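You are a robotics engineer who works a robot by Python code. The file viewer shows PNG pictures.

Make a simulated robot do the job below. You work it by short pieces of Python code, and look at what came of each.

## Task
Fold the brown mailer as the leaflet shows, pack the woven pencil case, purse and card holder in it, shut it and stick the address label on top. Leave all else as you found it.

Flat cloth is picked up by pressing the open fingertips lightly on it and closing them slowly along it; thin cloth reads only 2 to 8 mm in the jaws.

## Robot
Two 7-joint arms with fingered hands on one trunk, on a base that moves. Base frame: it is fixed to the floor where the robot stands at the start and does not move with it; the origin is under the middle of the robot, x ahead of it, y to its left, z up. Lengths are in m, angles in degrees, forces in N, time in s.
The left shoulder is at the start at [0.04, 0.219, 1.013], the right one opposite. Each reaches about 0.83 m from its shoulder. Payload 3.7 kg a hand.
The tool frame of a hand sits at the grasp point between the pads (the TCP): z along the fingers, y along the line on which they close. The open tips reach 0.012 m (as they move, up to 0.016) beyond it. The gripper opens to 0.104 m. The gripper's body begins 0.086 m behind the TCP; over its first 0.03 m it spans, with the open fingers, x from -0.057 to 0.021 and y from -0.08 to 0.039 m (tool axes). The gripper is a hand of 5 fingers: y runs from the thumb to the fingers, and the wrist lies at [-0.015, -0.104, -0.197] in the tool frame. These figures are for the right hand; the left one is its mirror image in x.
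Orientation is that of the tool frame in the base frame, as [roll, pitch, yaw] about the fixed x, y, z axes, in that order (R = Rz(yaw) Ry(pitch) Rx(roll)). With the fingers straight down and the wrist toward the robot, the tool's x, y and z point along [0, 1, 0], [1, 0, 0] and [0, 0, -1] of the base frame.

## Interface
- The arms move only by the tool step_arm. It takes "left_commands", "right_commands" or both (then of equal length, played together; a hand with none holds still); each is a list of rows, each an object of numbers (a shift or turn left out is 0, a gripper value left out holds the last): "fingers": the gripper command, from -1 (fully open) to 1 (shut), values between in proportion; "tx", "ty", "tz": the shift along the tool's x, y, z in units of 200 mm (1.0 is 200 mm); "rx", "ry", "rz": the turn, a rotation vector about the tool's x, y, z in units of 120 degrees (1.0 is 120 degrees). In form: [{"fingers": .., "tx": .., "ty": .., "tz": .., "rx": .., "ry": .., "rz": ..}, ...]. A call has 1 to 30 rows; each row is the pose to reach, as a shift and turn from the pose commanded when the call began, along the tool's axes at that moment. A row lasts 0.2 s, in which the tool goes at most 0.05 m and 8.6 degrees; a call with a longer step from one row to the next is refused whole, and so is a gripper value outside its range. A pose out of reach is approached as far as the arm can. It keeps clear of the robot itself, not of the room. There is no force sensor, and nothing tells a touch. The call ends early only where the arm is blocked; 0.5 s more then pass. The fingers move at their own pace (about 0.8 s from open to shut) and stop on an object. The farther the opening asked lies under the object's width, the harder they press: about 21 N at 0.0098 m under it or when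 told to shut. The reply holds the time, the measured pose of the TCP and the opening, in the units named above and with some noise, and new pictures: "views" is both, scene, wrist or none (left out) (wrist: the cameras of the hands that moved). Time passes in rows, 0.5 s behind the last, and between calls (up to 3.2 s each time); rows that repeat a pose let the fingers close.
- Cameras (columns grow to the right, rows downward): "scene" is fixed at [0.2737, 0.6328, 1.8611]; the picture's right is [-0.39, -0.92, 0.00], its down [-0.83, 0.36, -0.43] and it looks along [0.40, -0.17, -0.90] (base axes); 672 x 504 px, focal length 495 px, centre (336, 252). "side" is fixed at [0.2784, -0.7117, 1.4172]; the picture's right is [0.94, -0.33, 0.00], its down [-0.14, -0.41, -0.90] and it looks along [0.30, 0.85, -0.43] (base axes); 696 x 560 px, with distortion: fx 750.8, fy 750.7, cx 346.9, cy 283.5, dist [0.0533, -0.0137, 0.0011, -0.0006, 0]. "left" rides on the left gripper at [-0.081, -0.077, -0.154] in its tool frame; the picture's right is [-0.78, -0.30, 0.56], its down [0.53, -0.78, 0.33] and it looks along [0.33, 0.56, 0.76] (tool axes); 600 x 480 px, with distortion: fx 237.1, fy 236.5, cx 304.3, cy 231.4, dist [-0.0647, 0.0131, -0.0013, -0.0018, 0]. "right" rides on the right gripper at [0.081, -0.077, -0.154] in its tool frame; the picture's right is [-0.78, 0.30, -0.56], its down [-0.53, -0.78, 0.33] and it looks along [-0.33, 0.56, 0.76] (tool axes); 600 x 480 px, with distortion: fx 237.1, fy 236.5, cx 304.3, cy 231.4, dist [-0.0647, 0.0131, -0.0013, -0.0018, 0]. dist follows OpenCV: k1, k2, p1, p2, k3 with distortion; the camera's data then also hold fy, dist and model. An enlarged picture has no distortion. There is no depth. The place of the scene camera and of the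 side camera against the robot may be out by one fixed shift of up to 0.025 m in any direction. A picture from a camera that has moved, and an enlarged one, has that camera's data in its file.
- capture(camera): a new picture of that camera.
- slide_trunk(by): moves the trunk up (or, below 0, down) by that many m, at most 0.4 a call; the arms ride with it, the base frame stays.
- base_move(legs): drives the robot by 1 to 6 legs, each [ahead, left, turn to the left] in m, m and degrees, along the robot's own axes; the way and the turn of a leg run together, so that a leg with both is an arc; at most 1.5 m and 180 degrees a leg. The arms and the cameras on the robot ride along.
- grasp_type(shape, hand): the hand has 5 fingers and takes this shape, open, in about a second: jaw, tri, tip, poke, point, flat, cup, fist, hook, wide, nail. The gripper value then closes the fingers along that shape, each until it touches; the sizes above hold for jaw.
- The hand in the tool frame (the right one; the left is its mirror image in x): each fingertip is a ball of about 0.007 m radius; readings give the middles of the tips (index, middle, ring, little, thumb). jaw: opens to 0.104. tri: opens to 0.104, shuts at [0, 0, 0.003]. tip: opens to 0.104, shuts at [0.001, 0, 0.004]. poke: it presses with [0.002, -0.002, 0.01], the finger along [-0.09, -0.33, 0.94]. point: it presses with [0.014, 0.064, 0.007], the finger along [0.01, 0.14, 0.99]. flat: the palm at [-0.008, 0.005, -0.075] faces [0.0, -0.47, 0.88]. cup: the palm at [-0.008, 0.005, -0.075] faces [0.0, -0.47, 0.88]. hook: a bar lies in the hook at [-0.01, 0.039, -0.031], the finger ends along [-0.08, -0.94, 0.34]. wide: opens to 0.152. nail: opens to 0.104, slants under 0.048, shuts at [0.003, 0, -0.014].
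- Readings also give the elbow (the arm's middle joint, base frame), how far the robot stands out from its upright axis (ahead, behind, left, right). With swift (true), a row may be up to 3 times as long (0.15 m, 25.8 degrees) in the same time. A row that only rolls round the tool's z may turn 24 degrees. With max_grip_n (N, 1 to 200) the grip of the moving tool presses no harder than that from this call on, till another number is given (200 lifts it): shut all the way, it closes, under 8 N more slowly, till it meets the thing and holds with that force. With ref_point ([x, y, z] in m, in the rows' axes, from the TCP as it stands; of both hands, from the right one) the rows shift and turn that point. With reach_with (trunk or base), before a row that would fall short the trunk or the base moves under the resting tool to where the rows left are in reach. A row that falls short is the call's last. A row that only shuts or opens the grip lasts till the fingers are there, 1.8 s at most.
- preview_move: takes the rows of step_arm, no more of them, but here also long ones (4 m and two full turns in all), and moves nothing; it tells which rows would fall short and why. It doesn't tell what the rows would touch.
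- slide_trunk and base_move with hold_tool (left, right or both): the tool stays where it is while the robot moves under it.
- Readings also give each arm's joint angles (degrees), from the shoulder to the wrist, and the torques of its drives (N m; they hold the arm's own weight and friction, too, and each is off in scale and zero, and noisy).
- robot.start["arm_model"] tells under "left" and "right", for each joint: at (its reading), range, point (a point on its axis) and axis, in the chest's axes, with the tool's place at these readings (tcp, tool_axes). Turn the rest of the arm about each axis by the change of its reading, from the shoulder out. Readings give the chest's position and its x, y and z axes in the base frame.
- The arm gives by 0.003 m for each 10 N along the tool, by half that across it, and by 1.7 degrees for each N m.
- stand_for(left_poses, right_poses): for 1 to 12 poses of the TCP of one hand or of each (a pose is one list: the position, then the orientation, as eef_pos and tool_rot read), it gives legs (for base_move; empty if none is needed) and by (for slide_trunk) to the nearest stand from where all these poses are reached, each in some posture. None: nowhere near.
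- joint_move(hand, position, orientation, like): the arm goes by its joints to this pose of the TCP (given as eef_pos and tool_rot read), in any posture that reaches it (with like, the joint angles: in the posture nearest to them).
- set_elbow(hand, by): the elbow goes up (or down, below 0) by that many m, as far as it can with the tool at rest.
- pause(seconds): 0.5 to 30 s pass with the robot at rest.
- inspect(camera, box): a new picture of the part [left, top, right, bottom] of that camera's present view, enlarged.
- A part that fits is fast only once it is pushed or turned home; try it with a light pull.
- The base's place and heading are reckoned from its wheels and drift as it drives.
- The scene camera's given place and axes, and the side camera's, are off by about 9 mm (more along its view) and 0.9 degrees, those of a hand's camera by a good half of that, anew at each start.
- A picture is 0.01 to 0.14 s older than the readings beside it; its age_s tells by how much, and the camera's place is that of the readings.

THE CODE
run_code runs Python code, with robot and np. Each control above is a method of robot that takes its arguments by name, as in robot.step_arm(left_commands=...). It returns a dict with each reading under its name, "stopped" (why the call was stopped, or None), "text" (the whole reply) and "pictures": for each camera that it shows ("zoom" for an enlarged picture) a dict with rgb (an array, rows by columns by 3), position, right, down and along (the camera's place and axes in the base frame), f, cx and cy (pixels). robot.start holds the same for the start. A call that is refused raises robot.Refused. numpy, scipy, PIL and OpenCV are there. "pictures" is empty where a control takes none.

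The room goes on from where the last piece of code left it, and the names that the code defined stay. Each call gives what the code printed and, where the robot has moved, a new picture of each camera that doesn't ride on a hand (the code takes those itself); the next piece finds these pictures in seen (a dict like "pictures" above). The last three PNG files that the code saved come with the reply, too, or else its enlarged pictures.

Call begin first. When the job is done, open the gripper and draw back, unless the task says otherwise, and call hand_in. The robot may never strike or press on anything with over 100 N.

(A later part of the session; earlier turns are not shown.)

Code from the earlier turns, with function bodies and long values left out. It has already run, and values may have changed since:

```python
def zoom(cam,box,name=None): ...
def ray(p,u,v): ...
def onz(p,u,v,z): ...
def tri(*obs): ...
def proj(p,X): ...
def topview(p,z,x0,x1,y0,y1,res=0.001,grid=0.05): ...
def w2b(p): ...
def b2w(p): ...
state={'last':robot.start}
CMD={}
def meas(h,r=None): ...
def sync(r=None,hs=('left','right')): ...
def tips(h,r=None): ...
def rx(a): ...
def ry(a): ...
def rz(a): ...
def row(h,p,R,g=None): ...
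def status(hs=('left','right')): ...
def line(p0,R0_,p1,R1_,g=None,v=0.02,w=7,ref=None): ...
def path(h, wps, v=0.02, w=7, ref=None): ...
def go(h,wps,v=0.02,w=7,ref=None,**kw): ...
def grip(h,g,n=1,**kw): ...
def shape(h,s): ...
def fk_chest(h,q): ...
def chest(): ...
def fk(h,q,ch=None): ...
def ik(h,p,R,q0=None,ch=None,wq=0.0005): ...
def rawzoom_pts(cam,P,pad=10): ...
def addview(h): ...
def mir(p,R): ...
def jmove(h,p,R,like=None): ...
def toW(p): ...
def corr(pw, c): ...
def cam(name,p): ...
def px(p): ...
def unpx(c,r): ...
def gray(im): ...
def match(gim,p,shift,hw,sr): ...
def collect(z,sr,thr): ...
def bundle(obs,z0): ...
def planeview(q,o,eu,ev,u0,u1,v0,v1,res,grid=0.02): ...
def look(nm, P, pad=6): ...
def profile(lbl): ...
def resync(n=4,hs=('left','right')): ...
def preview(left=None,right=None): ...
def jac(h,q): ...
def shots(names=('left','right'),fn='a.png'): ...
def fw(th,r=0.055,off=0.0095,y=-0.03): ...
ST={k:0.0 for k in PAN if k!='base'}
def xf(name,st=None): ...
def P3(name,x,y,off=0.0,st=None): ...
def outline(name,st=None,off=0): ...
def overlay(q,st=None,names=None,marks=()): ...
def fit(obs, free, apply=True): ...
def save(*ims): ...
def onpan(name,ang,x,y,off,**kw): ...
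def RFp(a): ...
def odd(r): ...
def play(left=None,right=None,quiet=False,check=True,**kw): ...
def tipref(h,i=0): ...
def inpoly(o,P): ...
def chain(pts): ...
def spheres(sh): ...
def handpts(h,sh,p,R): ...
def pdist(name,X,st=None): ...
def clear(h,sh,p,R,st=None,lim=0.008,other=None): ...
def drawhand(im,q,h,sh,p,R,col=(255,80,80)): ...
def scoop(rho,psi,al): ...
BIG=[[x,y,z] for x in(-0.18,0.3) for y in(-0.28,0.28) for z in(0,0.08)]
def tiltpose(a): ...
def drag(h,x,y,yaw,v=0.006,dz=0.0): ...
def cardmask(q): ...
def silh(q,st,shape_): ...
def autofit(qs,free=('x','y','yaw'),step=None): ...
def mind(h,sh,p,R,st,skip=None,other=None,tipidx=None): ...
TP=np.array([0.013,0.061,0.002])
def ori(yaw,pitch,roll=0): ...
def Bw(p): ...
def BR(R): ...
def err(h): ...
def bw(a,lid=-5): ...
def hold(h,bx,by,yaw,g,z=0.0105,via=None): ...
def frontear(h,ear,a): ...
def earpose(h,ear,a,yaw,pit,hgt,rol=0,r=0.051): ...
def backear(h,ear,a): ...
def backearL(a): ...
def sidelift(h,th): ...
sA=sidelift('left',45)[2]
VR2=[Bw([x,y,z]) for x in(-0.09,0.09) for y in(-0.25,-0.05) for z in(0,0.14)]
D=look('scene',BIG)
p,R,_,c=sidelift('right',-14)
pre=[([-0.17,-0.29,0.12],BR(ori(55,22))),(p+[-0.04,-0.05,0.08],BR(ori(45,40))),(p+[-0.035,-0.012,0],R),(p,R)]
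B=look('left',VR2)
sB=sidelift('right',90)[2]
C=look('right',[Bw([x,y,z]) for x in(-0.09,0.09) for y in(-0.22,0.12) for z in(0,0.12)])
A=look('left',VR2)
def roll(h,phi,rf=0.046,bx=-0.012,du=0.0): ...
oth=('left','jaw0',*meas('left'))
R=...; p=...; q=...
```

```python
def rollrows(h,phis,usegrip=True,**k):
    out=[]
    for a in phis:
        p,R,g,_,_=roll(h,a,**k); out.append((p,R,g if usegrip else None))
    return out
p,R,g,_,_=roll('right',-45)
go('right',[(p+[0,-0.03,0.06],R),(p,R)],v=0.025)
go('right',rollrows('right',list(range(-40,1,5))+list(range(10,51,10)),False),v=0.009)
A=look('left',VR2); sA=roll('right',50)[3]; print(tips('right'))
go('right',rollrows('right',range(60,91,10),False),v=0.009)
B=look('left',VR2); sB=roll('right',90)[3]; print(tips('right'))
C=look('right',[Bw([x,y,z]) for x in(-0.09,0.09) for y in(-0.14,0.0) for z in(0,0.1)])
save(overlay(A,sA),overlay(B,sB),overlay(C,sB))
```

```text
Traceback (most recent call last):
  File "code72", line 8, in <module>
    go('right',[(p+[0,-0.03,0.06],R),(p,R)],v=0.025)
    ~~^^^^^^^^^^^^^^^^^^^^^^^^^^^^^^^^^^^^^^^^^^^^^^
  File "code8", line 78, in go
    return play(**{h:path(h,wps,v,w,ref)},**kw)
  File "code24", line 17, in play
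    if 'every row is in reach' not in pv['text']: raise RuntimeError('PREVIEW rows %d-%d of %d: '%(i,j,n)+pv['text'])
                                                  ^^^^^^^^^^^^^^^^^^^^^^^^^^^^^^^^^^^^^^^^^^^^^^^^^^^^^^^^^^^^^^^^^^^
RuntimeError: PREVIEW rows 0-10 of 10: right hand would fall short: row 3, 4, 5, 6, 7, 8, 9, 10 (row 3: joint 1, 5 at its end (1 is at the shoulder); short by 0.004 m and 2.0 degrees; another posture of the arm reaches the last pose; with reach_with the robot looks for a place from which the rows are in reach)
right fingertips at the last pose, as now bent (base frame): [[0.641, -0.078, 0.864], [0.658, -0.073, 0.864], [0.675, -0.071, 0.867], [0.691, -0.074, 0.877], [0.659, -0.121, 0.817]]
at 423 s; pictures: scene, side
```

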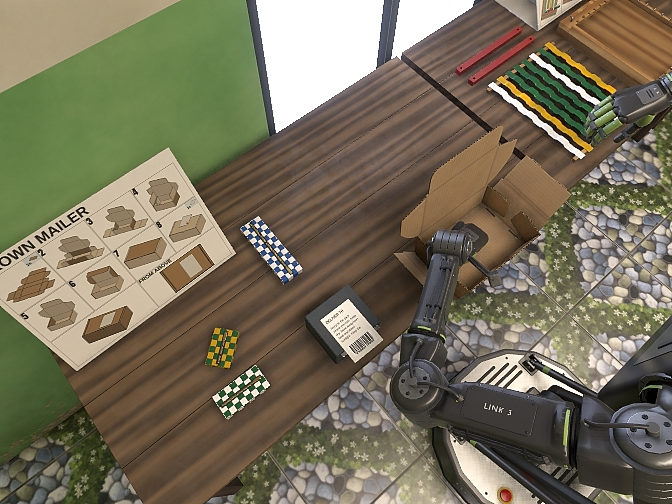

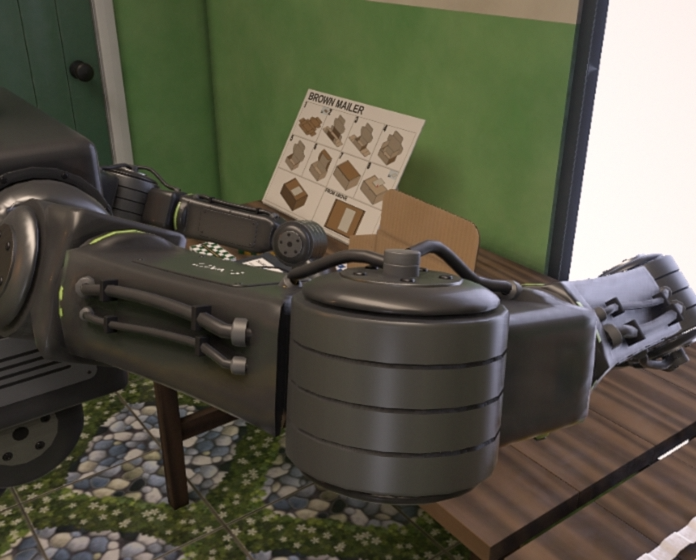

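```python
r=robot.set_elbow(hand='right',by=-0.2); state['last']=r; status(['right'])
p,R,g,_,_=roll('right',-45)
go('right',[(p+[0,-0.03,0.06],R),(p,R)],v=0.025)
go('right',rollrows('right',list(range(-40,1,5))+list(range(10,51,10)),False),v=0.009)
A=look('left',VR2); sA=roll('right',50)[3]; print(tips('right'))
go('right',rollrows('right',range(60,91,10),False),v=0.009)
B=look('left',VR2); sB=roll('right',90)[3]; print(tips('right'))
C=look('right',[Bw([x,y,z]) for x in(-0.09,0.09) for y in(-0.14,0.0) for z in(0,0.1)])
save(overlay(A,sA),overlay(B,sB),overlay(C,sB))
```

```text
right W [-0.1021 -0.3301  0.2   ] err mm [-2.1 -0.1 -0. ] deg 0.1 w 0.0519 q [-49.6, 95.4, 43.7, 101.9, 133.5, -55.5, -63.6] elb [-0.43 -0.52  0.41]
Traceback (most recent call last):
  File "code73", line 4, in <module>
    go('right',[(p+[0,-0.03,0.06],R),(p,R)],v=0.025)
    ~~^^^^^^^^^^^^^^^^^^^^^^^^^^^^^^^^^^^^^^^^^^^^^^
  File "code8", line 78, in go
    return play(**{h:path(h,wps,v,w,ref)},**kw)
  File "code24", line 17, in play
    if 'every row is in reach' not in pv['text']: raise RuntimeError('PREVIEW rows %d-%d of %d: '%(i,j,n)+pv['text'])
                                                  ^^^^^^^^^^^^^^^^^^^^^^^^^^^^^^^^^^^^^^^^^^^^^^^^^^^^^^^^^^^^^^^^^^^
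RuntimeError: PREVIEW rows 0-10 of 10: right hand would fall short: row 3, 4, 5, 6, 7, 8, 9, 10 (row 3: joint 1, 5 at its end (1 is at the shoulder); short by 0.004 m and 2.0 degrees; another posture of the arm reaches the last pose; with reach_with the robot looks for a place from which the rows are in reach)
right fingertips at the last pose, as now bent (base frame): [[0.641, -0.078, 0.864], [0.658, -0.073, 0.864], [0.675, -0.071, 0.867], [0.691, -0.074, 0.877], [0.66, -0.122, 0.816]]
at 425 s; pictures: scene, side
```

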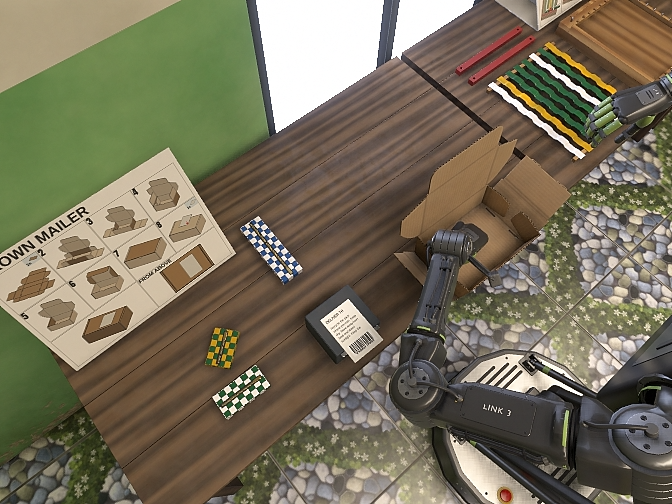

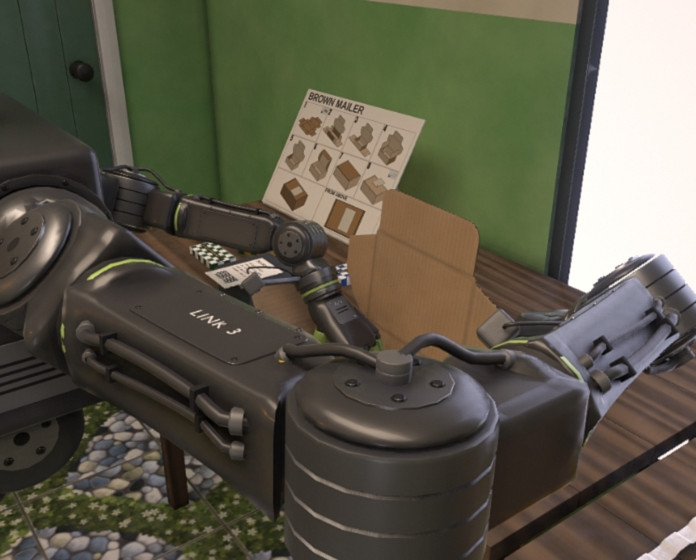

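```python
jmove('right',[-0.09,-0.31,0.22],BR(ori(72,15)),[35,60,-20,95,110,-75,-55])
p,R,g,_,_=roll('right',-45)
go('right',[(p+[0,-0.03,0.06],R),(p,R)],v=0.025)
go('right',rollrows('right',list(range(-40,1,5))+list(range(10,51,10)),False),v=0.009)
A=look('left',VR2); sA=roll('right',50)[3]; print(tips('right'))
go('right',rollrows('right',range(60,91,10),False),v=0.009)
B=look('left',VR2); sB=roll('right',90)[3]; print(tips('right'))
C=look('right',[Bw([x,y,z]) for x in(-0.09,0.09) for y in(-0.14,0.0) for z in(0,0.1)])
save(overlay(A,sA),overlay(B,sB),overlay(C,sB))
```

```text
right W [-0.0897 -0.3095  0.2195] err mm [ 0.3  0.5 -0.5] deg 0.1 w 0.0519 q [28.0, 68.6, -12.8, 97.3, 116.0, -79.0, -55.9] elb [-0.4 -0.5  0.3]
right W [-0.0763 -0.2517  0.0652] err mm [ 3.2 -0.2  1.5] deg 0.3 w 0.0519 q [26.7, 40.4, -16.9, 57.1, 125.6, -97.2, -99.8] elb [-0.35 -0.41  0.19]
right W [-0.0789 -0.1218  0.0969] err mm [-2.1  0.7  0.8] deg 0.2 w 0.0522 q [22.6, 34.7, -19.9, 80.4, 121.2, -78.7, -85.6] elb [-0.36 -0.38  0.16]
[[-0.0844 -0.0956  0.1176]
 [-0.0675 -0.0979  0.1186]
 [-0.0504 -0.0986  0.121 ]
 [-0.0357 -0.107   0.1313]
 [-0.0787 -0.1431  0.0701]]
right W [-0.075  -0.1094  0.076 ] err mm [1.5 0.1 1.1] deg 0.1 w 0.0519 q [27.0, 37.4, -27.7, 88.3, 106.6, -73.1, -73.9] elb [-0.34 -0.39  0.18]
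[[-0.0804 -0.0783  0.0883]
 [-0.0635 -0.0792  0.0887]
 [-0.0464 -0.0803  0.0922]
 [-0.0316 -0.0854  0.1043]
 [-0.075  -0.1375  0.0564]]
at 438 s; pictures: scene, side, a.png, b.png, c.png
```

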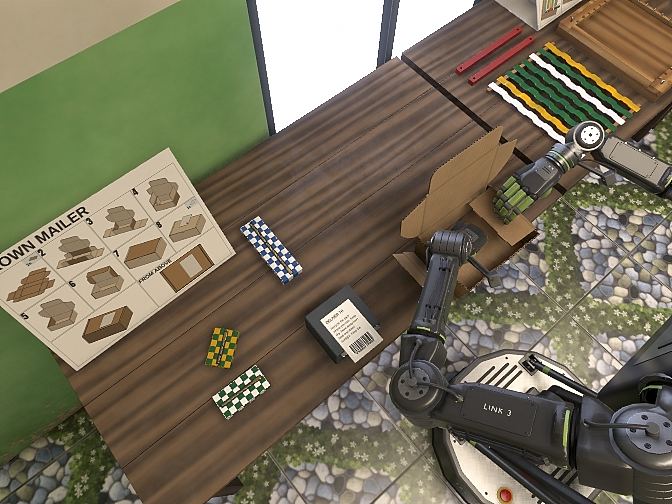

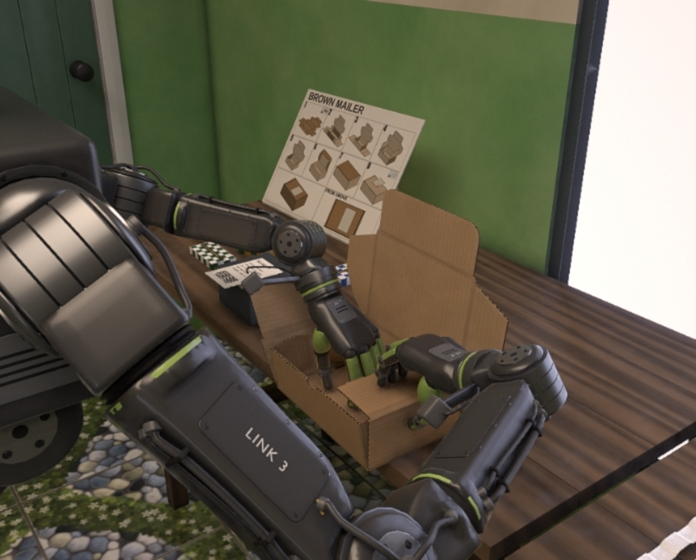

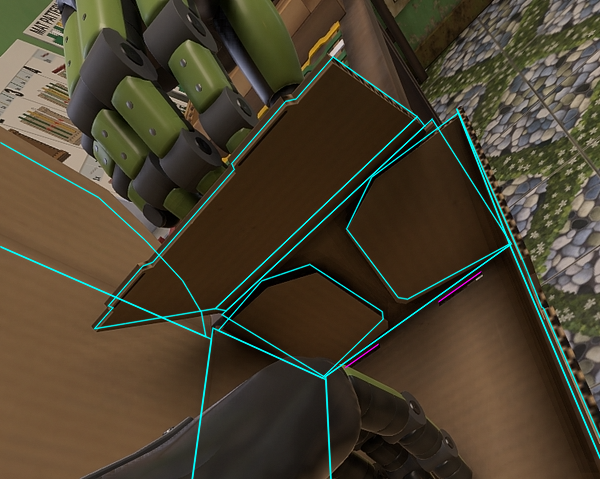

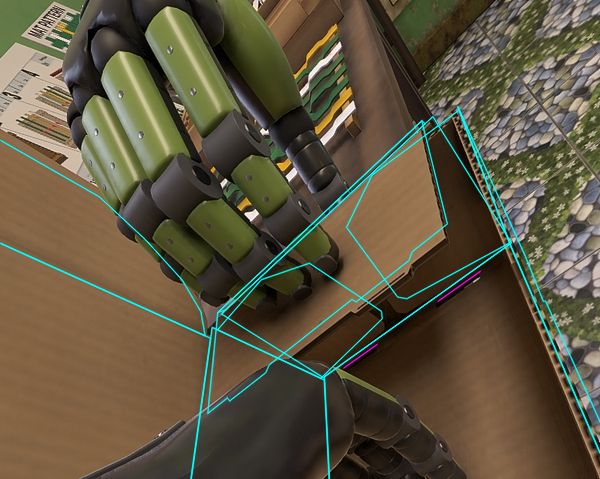

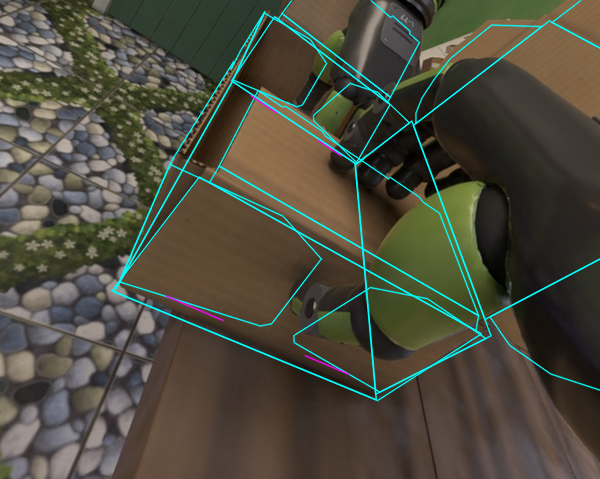

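```python
rows=rollrows('right',[100,110,120,130,140])
rows=[(p,R,max(g,0.0)) for p,R,g in rows]
go('right',rows,v=0.006,max_grip_n=15)
A=look('left',VR2); sA=roll('right',140)[3]; print(tips('right'),state['last']['right_grip_width'])
S=look('side',[Bw([x,y,z]) for x in(-0.09,0.09) for y in(-0.14,0.05) for z in(0,0.1)])
save(overlay(A,sA,['base','SR','stR','IR']),S['rgb'])
```

```text
right W [-0.0747 -0.1139  0.0517] err mm [ 1.9 -1.2  2.8] deg 0.2 w 0.0352 q [36.2, 38.6, -40.8, 94.7, 86.4, -73.9, -56.2] elb [-0.31 -0.39  0.2 ]
[[-0.0801 -0.0884  0.0499]
 [-0.063  -0.0892  0.05  ]
 [-0.0463 -0.0912  0.0549]
 [-0.0313 -0.0933  0.066 ]
 [-0.0755 -0.1371  0.0466]] 0.0352
at 439 s; pictures: scene, side, a.png, b.png
```

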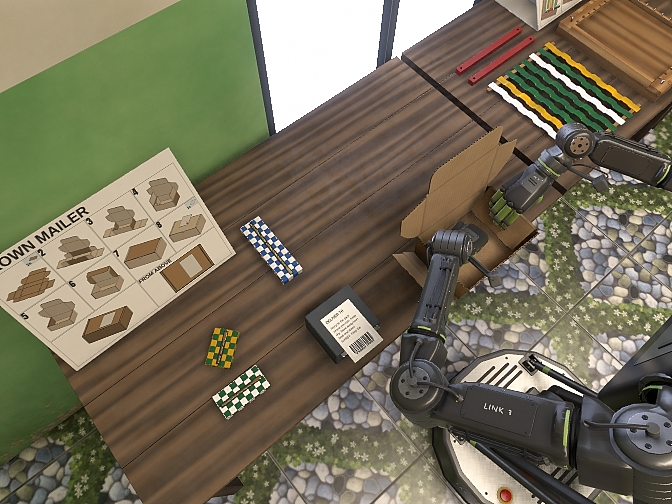

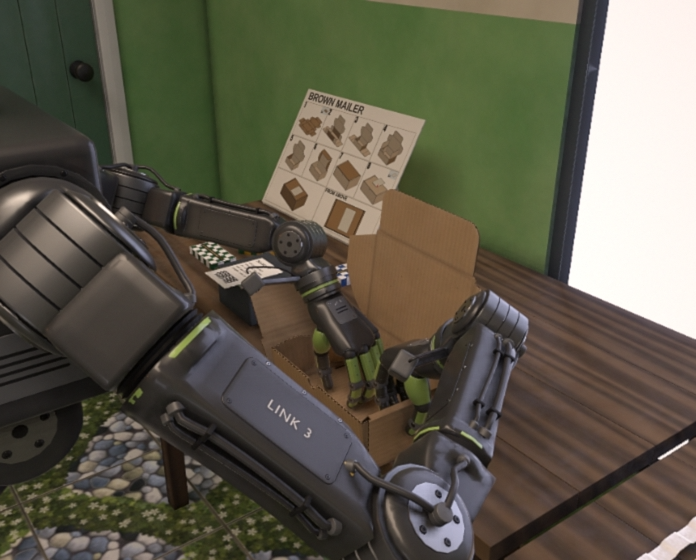

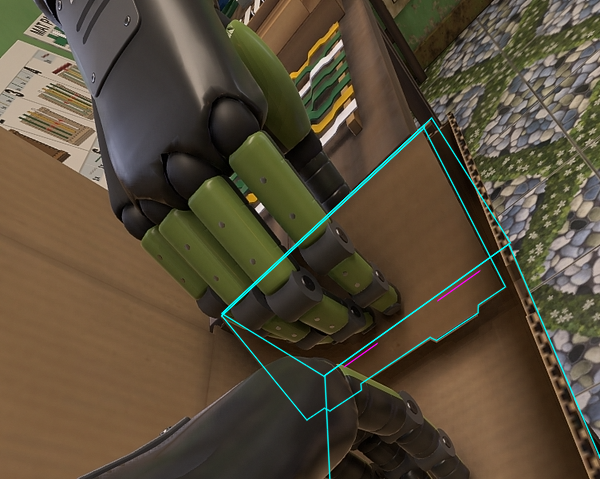

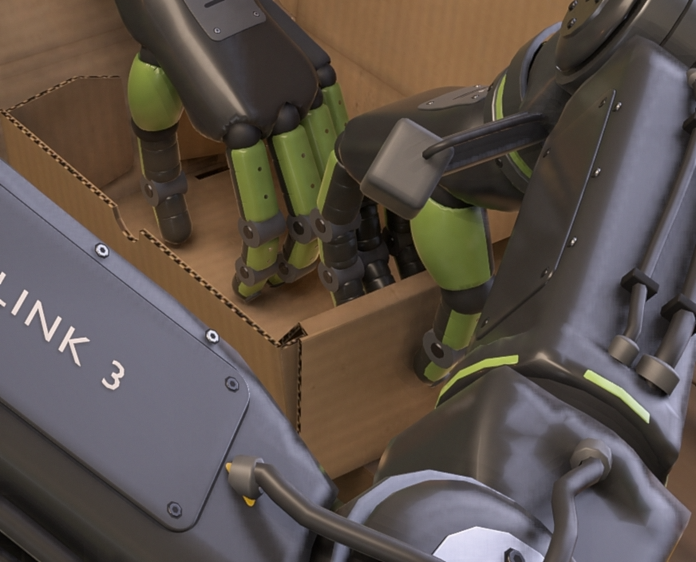

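```python
go('right',rollrows('right',[150,160,167]),v=0.005)
A=look('left',[Bw([x,y,z]) for x in(-0.08,0.08) for y in(-0.12,-0.07) for z in(0,0.08)]); print(tips('right'),state['last']['right_grip_width'])
rows=rollrows('right',[174,180]); go('right',rows,v=0.004)
print(tips('right'),state['last']['right_grip_width'])
B=look('left',[Bw([x,y,z]) for x in(-0.08,0.08) for y in(-0.12,-0.07) for z in(0,0.08)])
grip('right',1.0,max_grip_n=18)
print(tips('right'),state['last']['right_grip_width'])
C=look('left',[Bw([x,y,z]) for x in(-0.08,0.0) for y in(-0.12,-0.09) for z in(0,0.03)])
def bright(im,gam=0.6): return (255*(im/255.)**gam).astype(np.uint8)
save(bright(A['rgb']),bright(B['rgb']),bright(C['rgb']))
```

```text
right W [-0.076  -0.1187  0.0432] err mm [0.8 2.  4.6] deg 0.6 w 0.0308 q [40.4, 37.3, -46.0, 95.9, 78.0, -77.9, -49.2] elb [-0.3  -0.38  0.21]
[[-0.0814 -0.0968  0.0389]
 [-0.064  -0.0973  0.0386]
 [-0.0476 -0.0988  0.0415]
 [-0.0322 -0.0988  0.0543]
 [-0.0761 -0.1364  0.0423]] 0.0308
right W [-0.0754 -0.1201  0.0404] err mm [1.4 5.4 5.1] deg 0.6 w 0.0303 q [41.9, 36.8, -47.8, 96.2, 75.4, -79.8, -47.2] elb [-0.29 -0.38  0.21]
[[-0.081  -0.0986  0.0347]
 [-0.0644 -0.0972  0.0343]
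 [-0.0472 -0.1002  0.0374]
 [-0.0318 -0.0993  0.0502]
 [-0.0751 -0.1373  0.0405]] 0.0303
right W [-0.0754 -0.1205  0.0402] err mm [1.4 5.1 4.9] deg 0.6 w 0.0303 q [41.9, 36.8, -47.8, 96.2, 75.3, -79.8, -47.2] elb [-0.29 -0.38  0.21]
[[-0.081  -0.0989  0.0345]
 [-0.0644 -0.0976  0.0341]
 [-0.0471 -0.1005  0.0371]
 [-0.0318 -0.0997  0.0499]
 [-0.0752 -0.1376  0.0403]] 0.0303
at 448 s; pictures: scene, side, a.png, b.png, c.png
```

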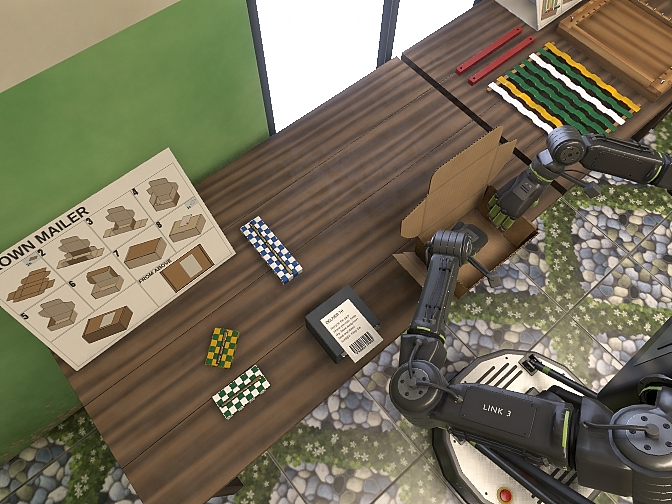

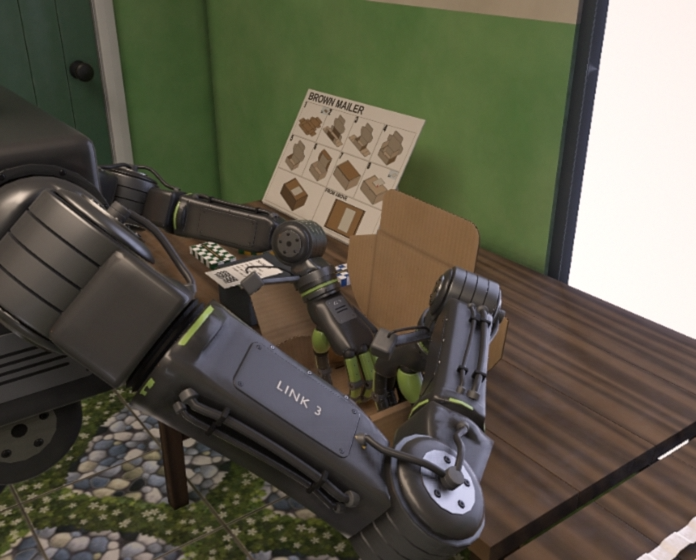

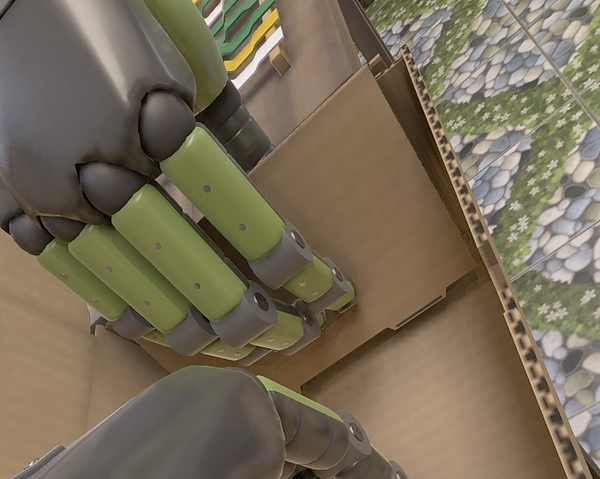

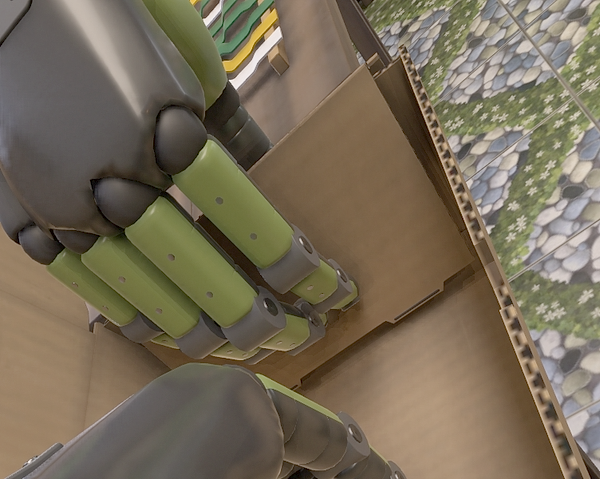

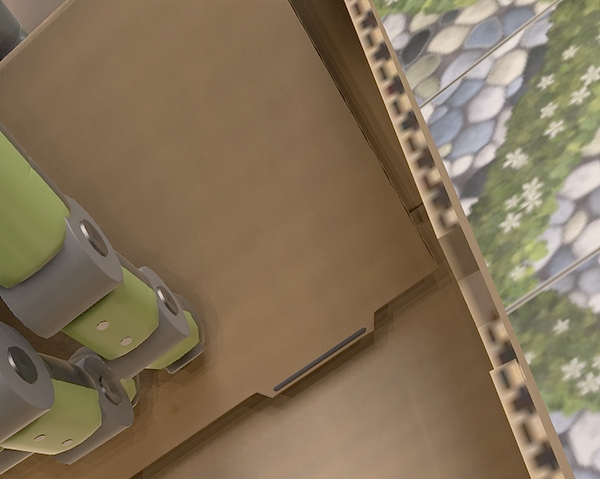

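```python
def toBox(p): return rz(-ST['yaw'])@(np.asarray(p)-[ST['x'],ST['y'],0])
for z in(0.004,0.007): print([toBox(onz(C,u,v,z)) for u,v in((275,390),(365,330),(437,272))])
print([toBox(t) for t in tips('right')])
print(state['last']['right_joint torques'],err('left'))
p,R=CMD['right']
go('right',[(p+[0,0.004,0.007],R)],v=0.003)
print([toBox(t) for t in tips('right')],state['last']['right_grip_width'],state['last']['right_joint torques'])
C2=look('left',[Bw([x,y,z]) for x in(-0.08,0.0) for y in(-0.12,-0.09) for z in(0,0.03)])
D=look('right',[Bw([x,y,z]) for x in(-0.09,-0.02) for y in(-0.13,-0.09) for z in(0,0.085)])
E=look('scene',[Bw([x,y,z]) for x in(-0.09,0.09) for y in(-0.14,-0.05) for z in(0,0.085)])
save(bright(C2['rgb']),bright(D['rgb']),E['rgb'])
```

```text
[array([-0.0242, -0.0876,  0.004 ]), array([-0.0469, -0.0873,  0.004 ]), array([-0.0646, -0.0896,  0.004 ])]
[array([-0.0255, -0.084 ,  0.007 ]), array([-0.0478, -0.0838,  0.007 ]), array([-0.0652, -0.086 ,  0.007 ])]
[array([-0.0167, -0.0858,  0.0345]), array([-0.0001, -0.0841,  0.0341]), array([ 0.0172, -0.0867,  0.0371]), array([ 0.0325, -0.0855,  0.0499]), array([-0.0101, -0.1243,  0.0403])]
[8.2, 8.02, 3.16, 0.92, -1.18, -1.46, 0.07] (array([ 1.1, -1.9,  6.6]), 0.3)
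right W [-0.0762 -0.1191  0.0438] err mm [0.7 2.5 1.5] deg 0.2 w 0.0279 q [42.4, 36.4, -48.1, 96.4, 75.0, -80.6, -46.2] elb [-0.29 -0.38  0.21]
[array([-0.0175, -0.0842,  0.0364]), array([ 0.    , -0.0846,  0.0367]), array([ 0.0164, -0.0854,  0.0403]), array([ 0.0319, -0.0854,  0.0526]), array([-0.0109, -0.123 ,  0.0441])] 0.0279 [11.92, 4.75, 5.31, 3.47, 0.01, -0.47, 0.18]
at 451 s; pictures: scene, side, a.png, b.png, c.png
```

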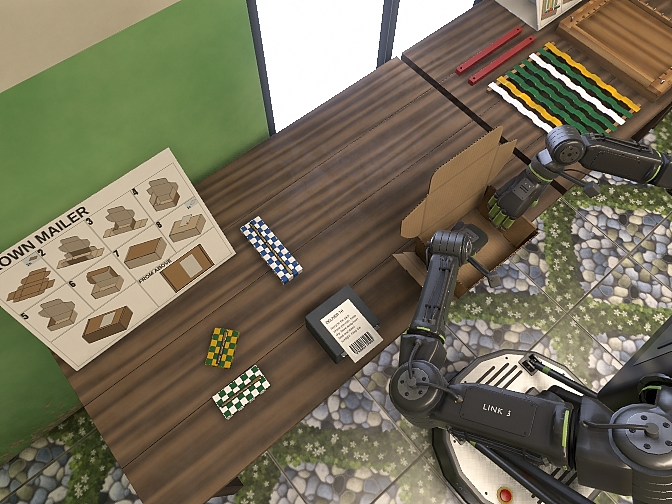

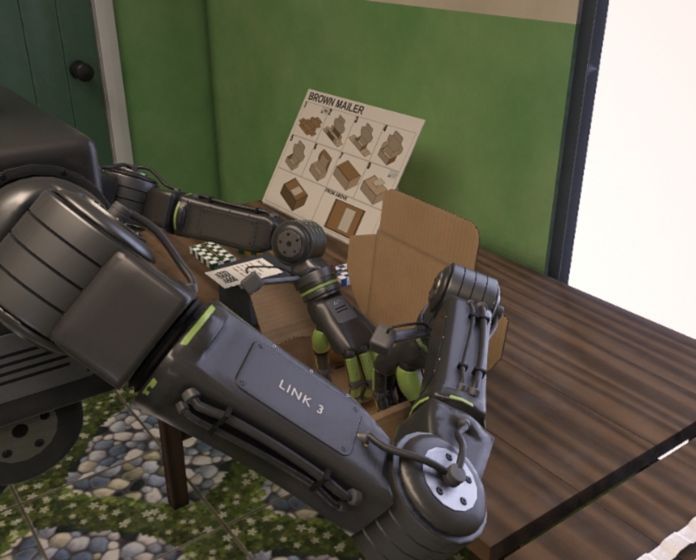

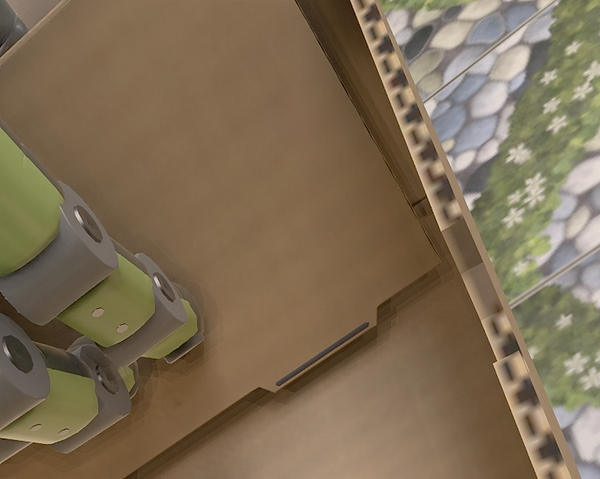

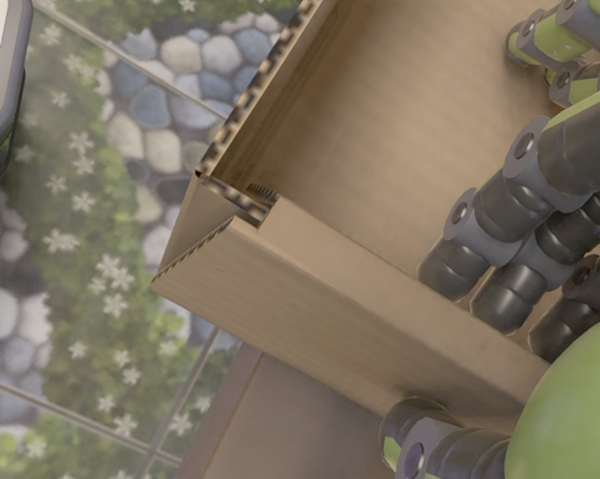

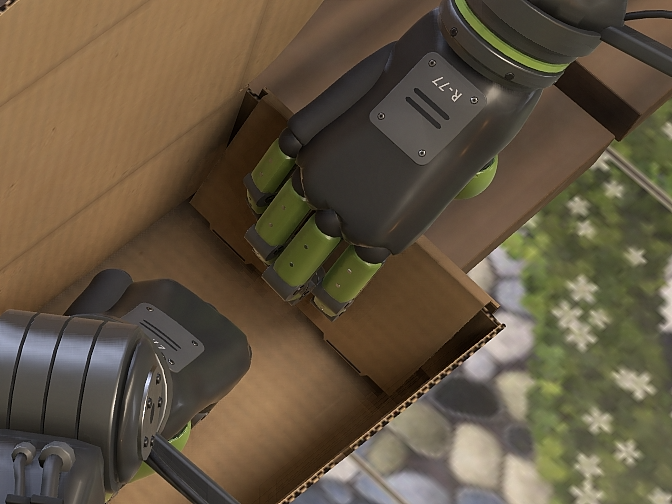

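```python
def wrench(h,dt):
    J=jac(h,state['last'][h+'_joint angles']); return np.linalg.lstsq(J.T,np.array(dt),rcond=None)[0]
print('force by hand',wrench('right',np.array([8.2, 8.02, 3.16, 0.92, -1.18, -1.46, 0.07])-[11.92, 4.75, 5.31, 3.47, 0.01, -0.47, 0.18]))
grip('right',0.1,max_grip_n=30)
print([toBox(t) for t in tips('right')],state['last']['right_grip_width'])
VT=[Bw([x,y,z]) for x in(-0.08,0.0) for y in(-0.12,-0.08) for z in(0,0.05)]
A=look('left',VT)
R=BR(ori(90,-8))
go('right',[(Bw([-0.012,-0.100,0.032]),R)],v=0.004)
for g in(0.3,0.5,0.7,0.85,1.0):
    grip('right',g,quiet=True); T=[toBox(t) for t in tips('right')]; print(g,state['last']['right_grip_width'],np.round([t[1] for t in T],4),err('right'))
B=look('left',VT)
save(bright(A['rgb']),bright(B['rgb']))
```

```text
force by hand [-1.3777 -5.5481 -8.8049  0.308  -0.2839 -0.1404]
right W [-0.0768 -0.1214  0.0432] err mm [0.  0.2 0.9] deg 0.3 w 0.0483 q [42.4, 36.5, -48.0, 96.3, 75.1, -80.7, -46.3] elb [-0.29 -0.38  0.21]
[array([-0.0182, -0.0773,  0.0345]), array([-0.001 , -0.0776,  0.0349]), array([ 0.0156, -0.0777,  0.0385]), array([ 0.0301, -0.0735,  0.0499]), array([-0.012 , -0.1405,  0.0449])] 0.0483
right W [-0.0769 -0.1119  0.0324] err mm [-0.3  1.3  0.4] deg 0.2 w 0.0474 q [41.8, 35.2, -48.8, 95.2, 73.9, -79.6, -46.4] elb [-0.29 -0.38  0.21]
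0.3 0.0346 [-0.0792 -0.0773 -0.0794 -0.0773 -0.1213] (array([ 0.6, -0.7,  0.2]), 0.1)
0.5 0.0279 [-0.088  -0.0847 -0.0882 -0.0819 -0.1188] (array([ 0. , -3.4, -0.2]), 0.1)
0.7 0.0187 [-0.0919 -0.0901 -0.0901 -0.0862 -0.1162] (array([ 0.9, -3.7, -1.5]), 0.3)
0.85 0.014 [-0.0942 -0.0924 -0.092  -0.0904 -0.1136] (array([ 1. , -3.5, -1.5]), 0.3)
1.0 0.0107 [-0.0948 -0.0938 -0.0932 -0.0921 -0.1148] (array([ 1.2, -3.6, -1. ]), 0.3)
at 459 s; pictures: scene, side, a.png, b.png
```

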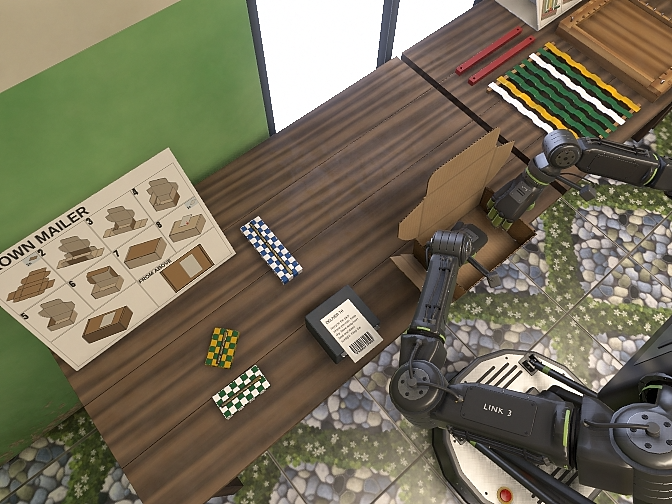

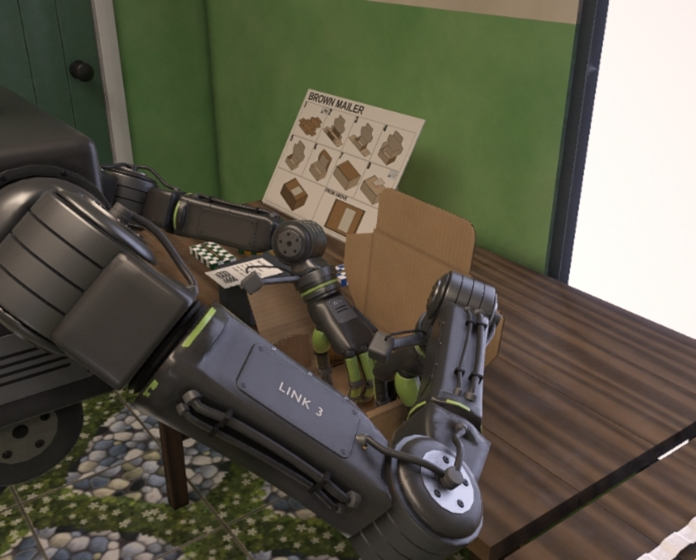

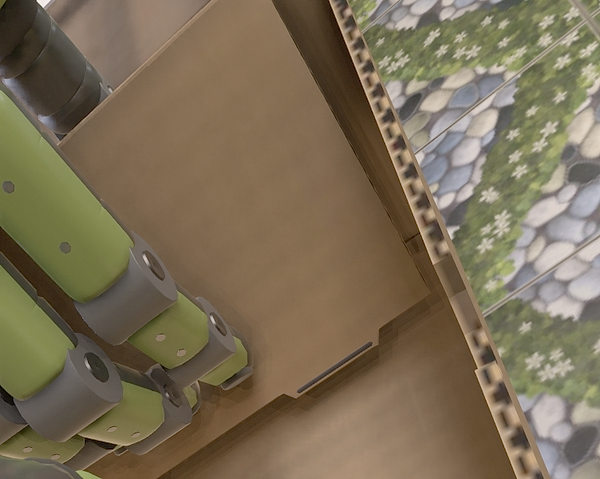

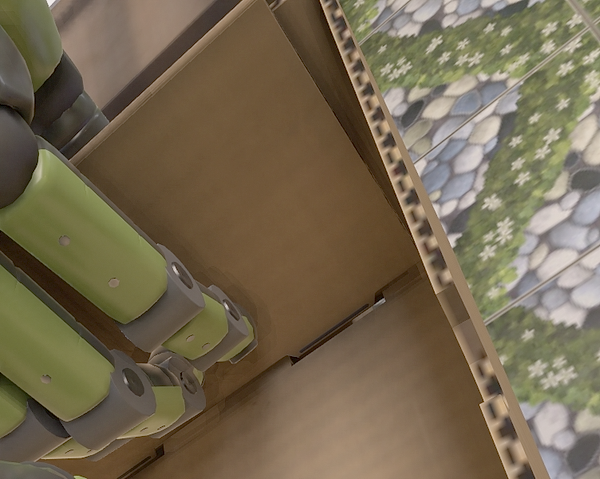

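```python
ST['y']+=0.009
A=look('left',[Bw([x,y,z]) for x in(-0.062,-0.018) for y in(-0.115,-0.10) for z in(0,0.012)])
p,R=CMD['right']
go('right',[(p+[0,-0.0035,-0.003],R)],v=0.003)
B=look('left',[Bw([x,y,z]) for x in(-0.062,-0.018) for y in(-0.115,-0.10) for z in(0,0.012)])
grip('right',0.6,quiet=True); grip('right',0.1)
C=look('left',[Bw([x,y,z]) for x in(-0.08,0.08) for y in(-0.12,-0.08) for z in(0,0.08)])
save(bright(A['rgb']),bright(B['rgb']),bright(C['rgb']))
```

```text
right W [-0.0757 -0.1172  0.0319] err mm [ 0.9 -0.5  2.9] deg 0.1 w 0.0105 q [41.7, 35.6, -48.6, 94.9, 74.1, -79.4, -47.2] elb [-0.29 -0.38  0.21]
right W [-0.0759 -0.1166  0.0299] err mm [0.7 0.2 0.9] deg 0.3 w 0.0481 q [41.5, 35.5, -48.7, 94.8, 73.9, -79.2, -47.2] elb [-0.29 -0.37  0.21]
at 462 s; pictures: scene, side, a.png, b.png, c.png
```

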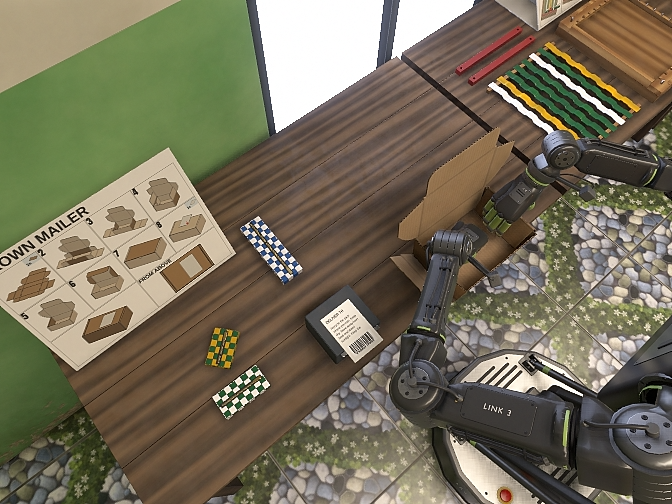

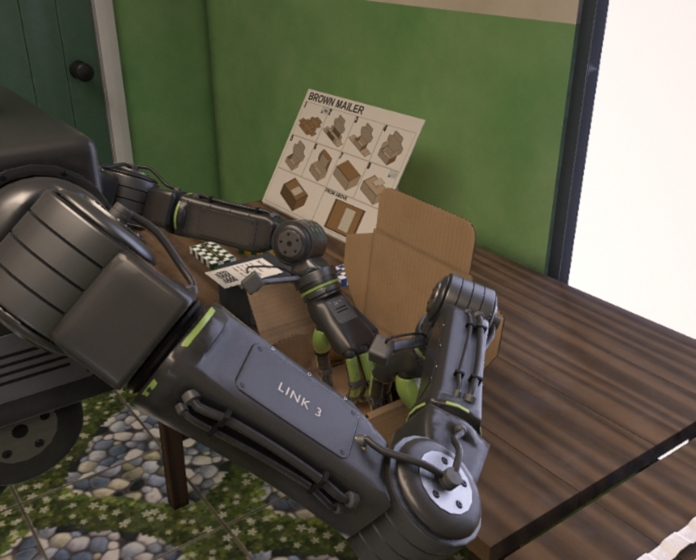

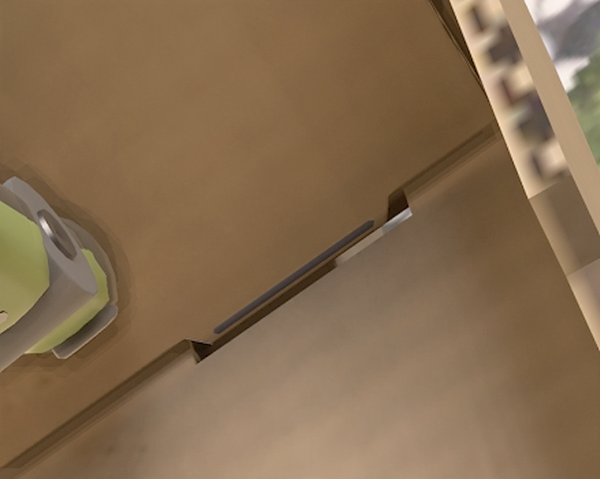

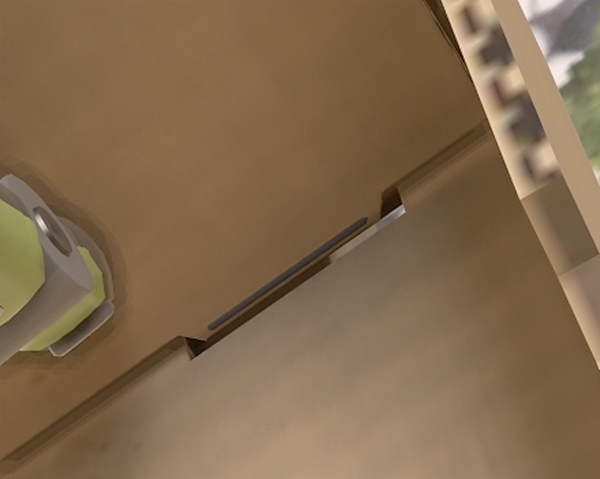

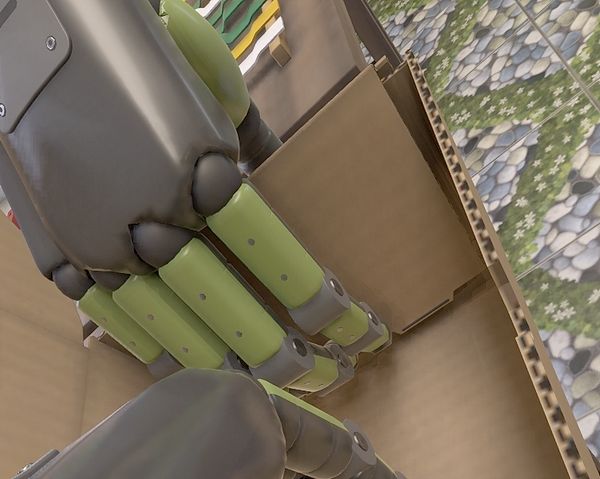

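```python
print(state['last']['left_joint angles'])
E=look('scene',[Bw([x,y,z]) for x in(-0.09,0.09) for y in(-0.14,0.2) for z in(0,0.085)])
A=look('left',[Bw([x,y,z]) for x in(-0.08,0.0) for y in(-0.12,-0.06) for z in(0,0.08)])
s2=dict(ST); s2.update(SR=90,stR=90,IR=90,eFR=90,eBR=90,F=87,B=85)
pr=Bw([0.012,-0.1125,0.032]); Rr=BR(ori(90,-5))
print(clear('right','jaw1',pr,Rr,s2,0.012))
TL=TP*[-1,1,1]
for bx in(-0.035,-0.045):
  for yaw in(-20,-35,-50,-65):
    for pit in(-10,5,20):
        R=BR(ori(yaw,pit)); c=Bw([bx,-0.110,0.087]); print(bx,yaw,pit,{k:v for k,v in clear('left','point',c-R@TL,R,s2,0.01,('right','jaw1',pr,Rr)).items() if not k.endswith(':i')})
save(overlay(E,s2),overlay(A,s2))
```

```text
[57.2, 29.3, -77.5, 90.9, 79.3, -52.7, -30.3]
{'B:l': 12, 'IR:i': -8, 'IR:l': -5, 'IR:m': -9, 'IR:r': -8, 'IR:t': 0, 'SR:i': -1, 'SR:l': 2, 'SR:m': -2, 'SR:r': -1, 'SR:t': -7, 'eBR:i': -4, 'eBR:l': -1, 'eBR:m': -5, 'eBR:r': -4, 'eBR:t': -4, 'eFR:i': 4, 'eFR:t': 10, 'lid:l': 12, 'lid:palm': 11, 'stR:i': 12, 'stR:l': 11, 'stR:t': 3}
-0.035 -20 -10 {'other i/palm': 22}
-0.035 -20 5 {'other i/t': 27}
-0.035 -20 20 {'other i/t': 27}
-0.035 -35 -10 {'other r/palm': 13}
-0.035 -35 5 {'other r/palm': 20}
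-0.035 -35 20 {'other i/t': 27}
-0.035 -50 -10 {'other r/palm': 3}
-0.035 -50 5 {'other r/palm': 9}
-0.035 -50 20 {'other r/i': 14}
-0.035 -65 -10 {'other r/palm': -6}
-0.035 -65 5 {'other r/palm': -3}
-0.035 -65 20 {'other r/i': 1}
-0.045 -20 -10 {}
-0.045 -20 5 {}
-0.045 -20 20 {}
-0.045 -35 -10 {'other r/palm': 22}
-0.045 -35 5 {'other r/palm': 29}
-0.045 -35 20 {}
-0.045 -50 -10 {'other r/palm': 11}
-0.045 -50 5 {'other r/palm': 17}
-0.045 -50 20 {'other r/i': 23}
-0.045 -65 -10 {'other r/palm': 1}
-0.045 -65 5 {'other r/palm': 4}
-0.045 -65 20 {'other r/i': 9}
at 462 s; pictures: a.png, b.png
```

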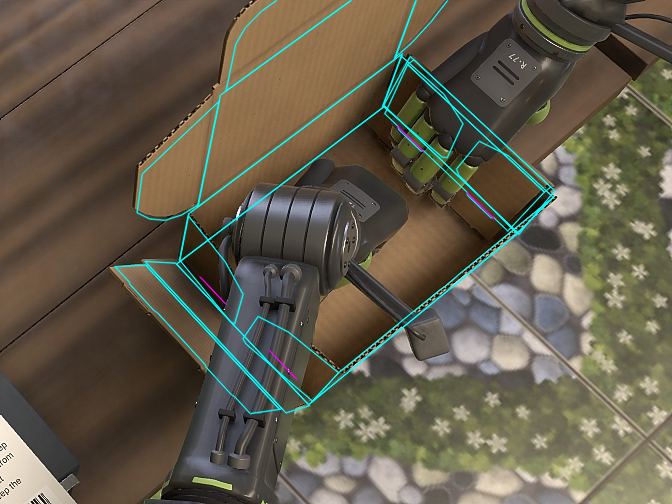

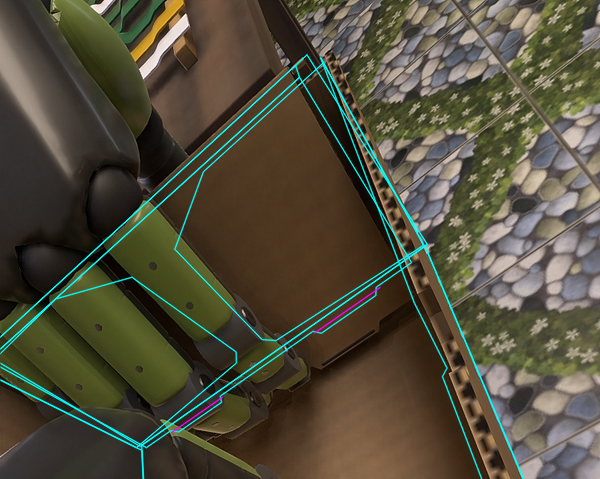

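```python
Rr=BR(ori(90,-5))
go('right',[(Bw([0.012,-0.106,0.030]),Rr)],v=0.005)
for g,y in((0.3,-0.104),(0.5,-0.107),(0.65,-0.110),(0.8,-0.1125),(1.0,-0.1125)):
    go('right',[(Bw([0.012,y,0.030]),Rr,g)],v=0.005,quiet=True,max_grip_n=30); T=[toBox(t) for t in tips('right')]; print(g,state['last']['right_grip_width'],np.round([t[1] for t in T],4),err('right'))
grip('right',1.0)
VS=[Bw([x,y,z]) for x in(-0.062,-0.018) for y in(-0.115,-0.10) for z in(0,0.012)]
A=look('left',VS); B=look('left',[Bw([x,y,z]) for x in(-0.08,0.0) for y in(-0.12,-0.08) for z in(0,0.08)])
D=look('right',[Bw([x,y,z]) for x in(-0.085,-0.04) for y in(-0.125,-0.10) for z in(0.06,0.085)])
save(bright(A['rgb']),overlay(B,s2,['SR','stR','IR']),bright(D['rgb']))
```

```text
right W [-0.052  -0.1106  0.0305] err mm [0.8 0.1 0.5] deg 0.1 w 0.0475 q [43.1, 33.0, -47.6, 88.4, 76.3, -78.3, -51.9] elb [-0.28 -0.36  0.2 ]
0.3 0.041 [-0.0778 -0.0762 -0.0787 -0.0758 -0.1287] (array([-0.5, -0.8,  0.9]), 0.1)
0.5 0.0302 [-0.0876 -0.086  -0.0875 -0.0847 -0.1247] (array([-0.3, -0.8,  0.5]), 0.1)
0.65 0.0199 [-0.1008 -0.0979 -0.0941 -0.0953 -0.1227] (array([ 1.3, -2.9, -1.8]), 0.2)
0.8 0.0143 [-0.103  -0.1024 -0.0964 -0.1008 -0.1239] (array([-0.7, -2.5, -1.1]), 0.1)
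1.0 0.0116 [-0.1029 -0.1038 -0.0996 -0.1018 -0.1224] (array([-0.8, -2.5, -1. ]), 0.1)
right W [-0.0534 -0.1196  0.0291] err mm [-0.5 -2.4 -0.9] deg 0.1 w 0.011 q [42.7, 33.9, -47.2, 88.7, 76.8, -78.3, -52.6] elb [-0.28 -0.37  0.2 ]
at 469 s; pictures: scene, side, a.png, b.png, c.png
```

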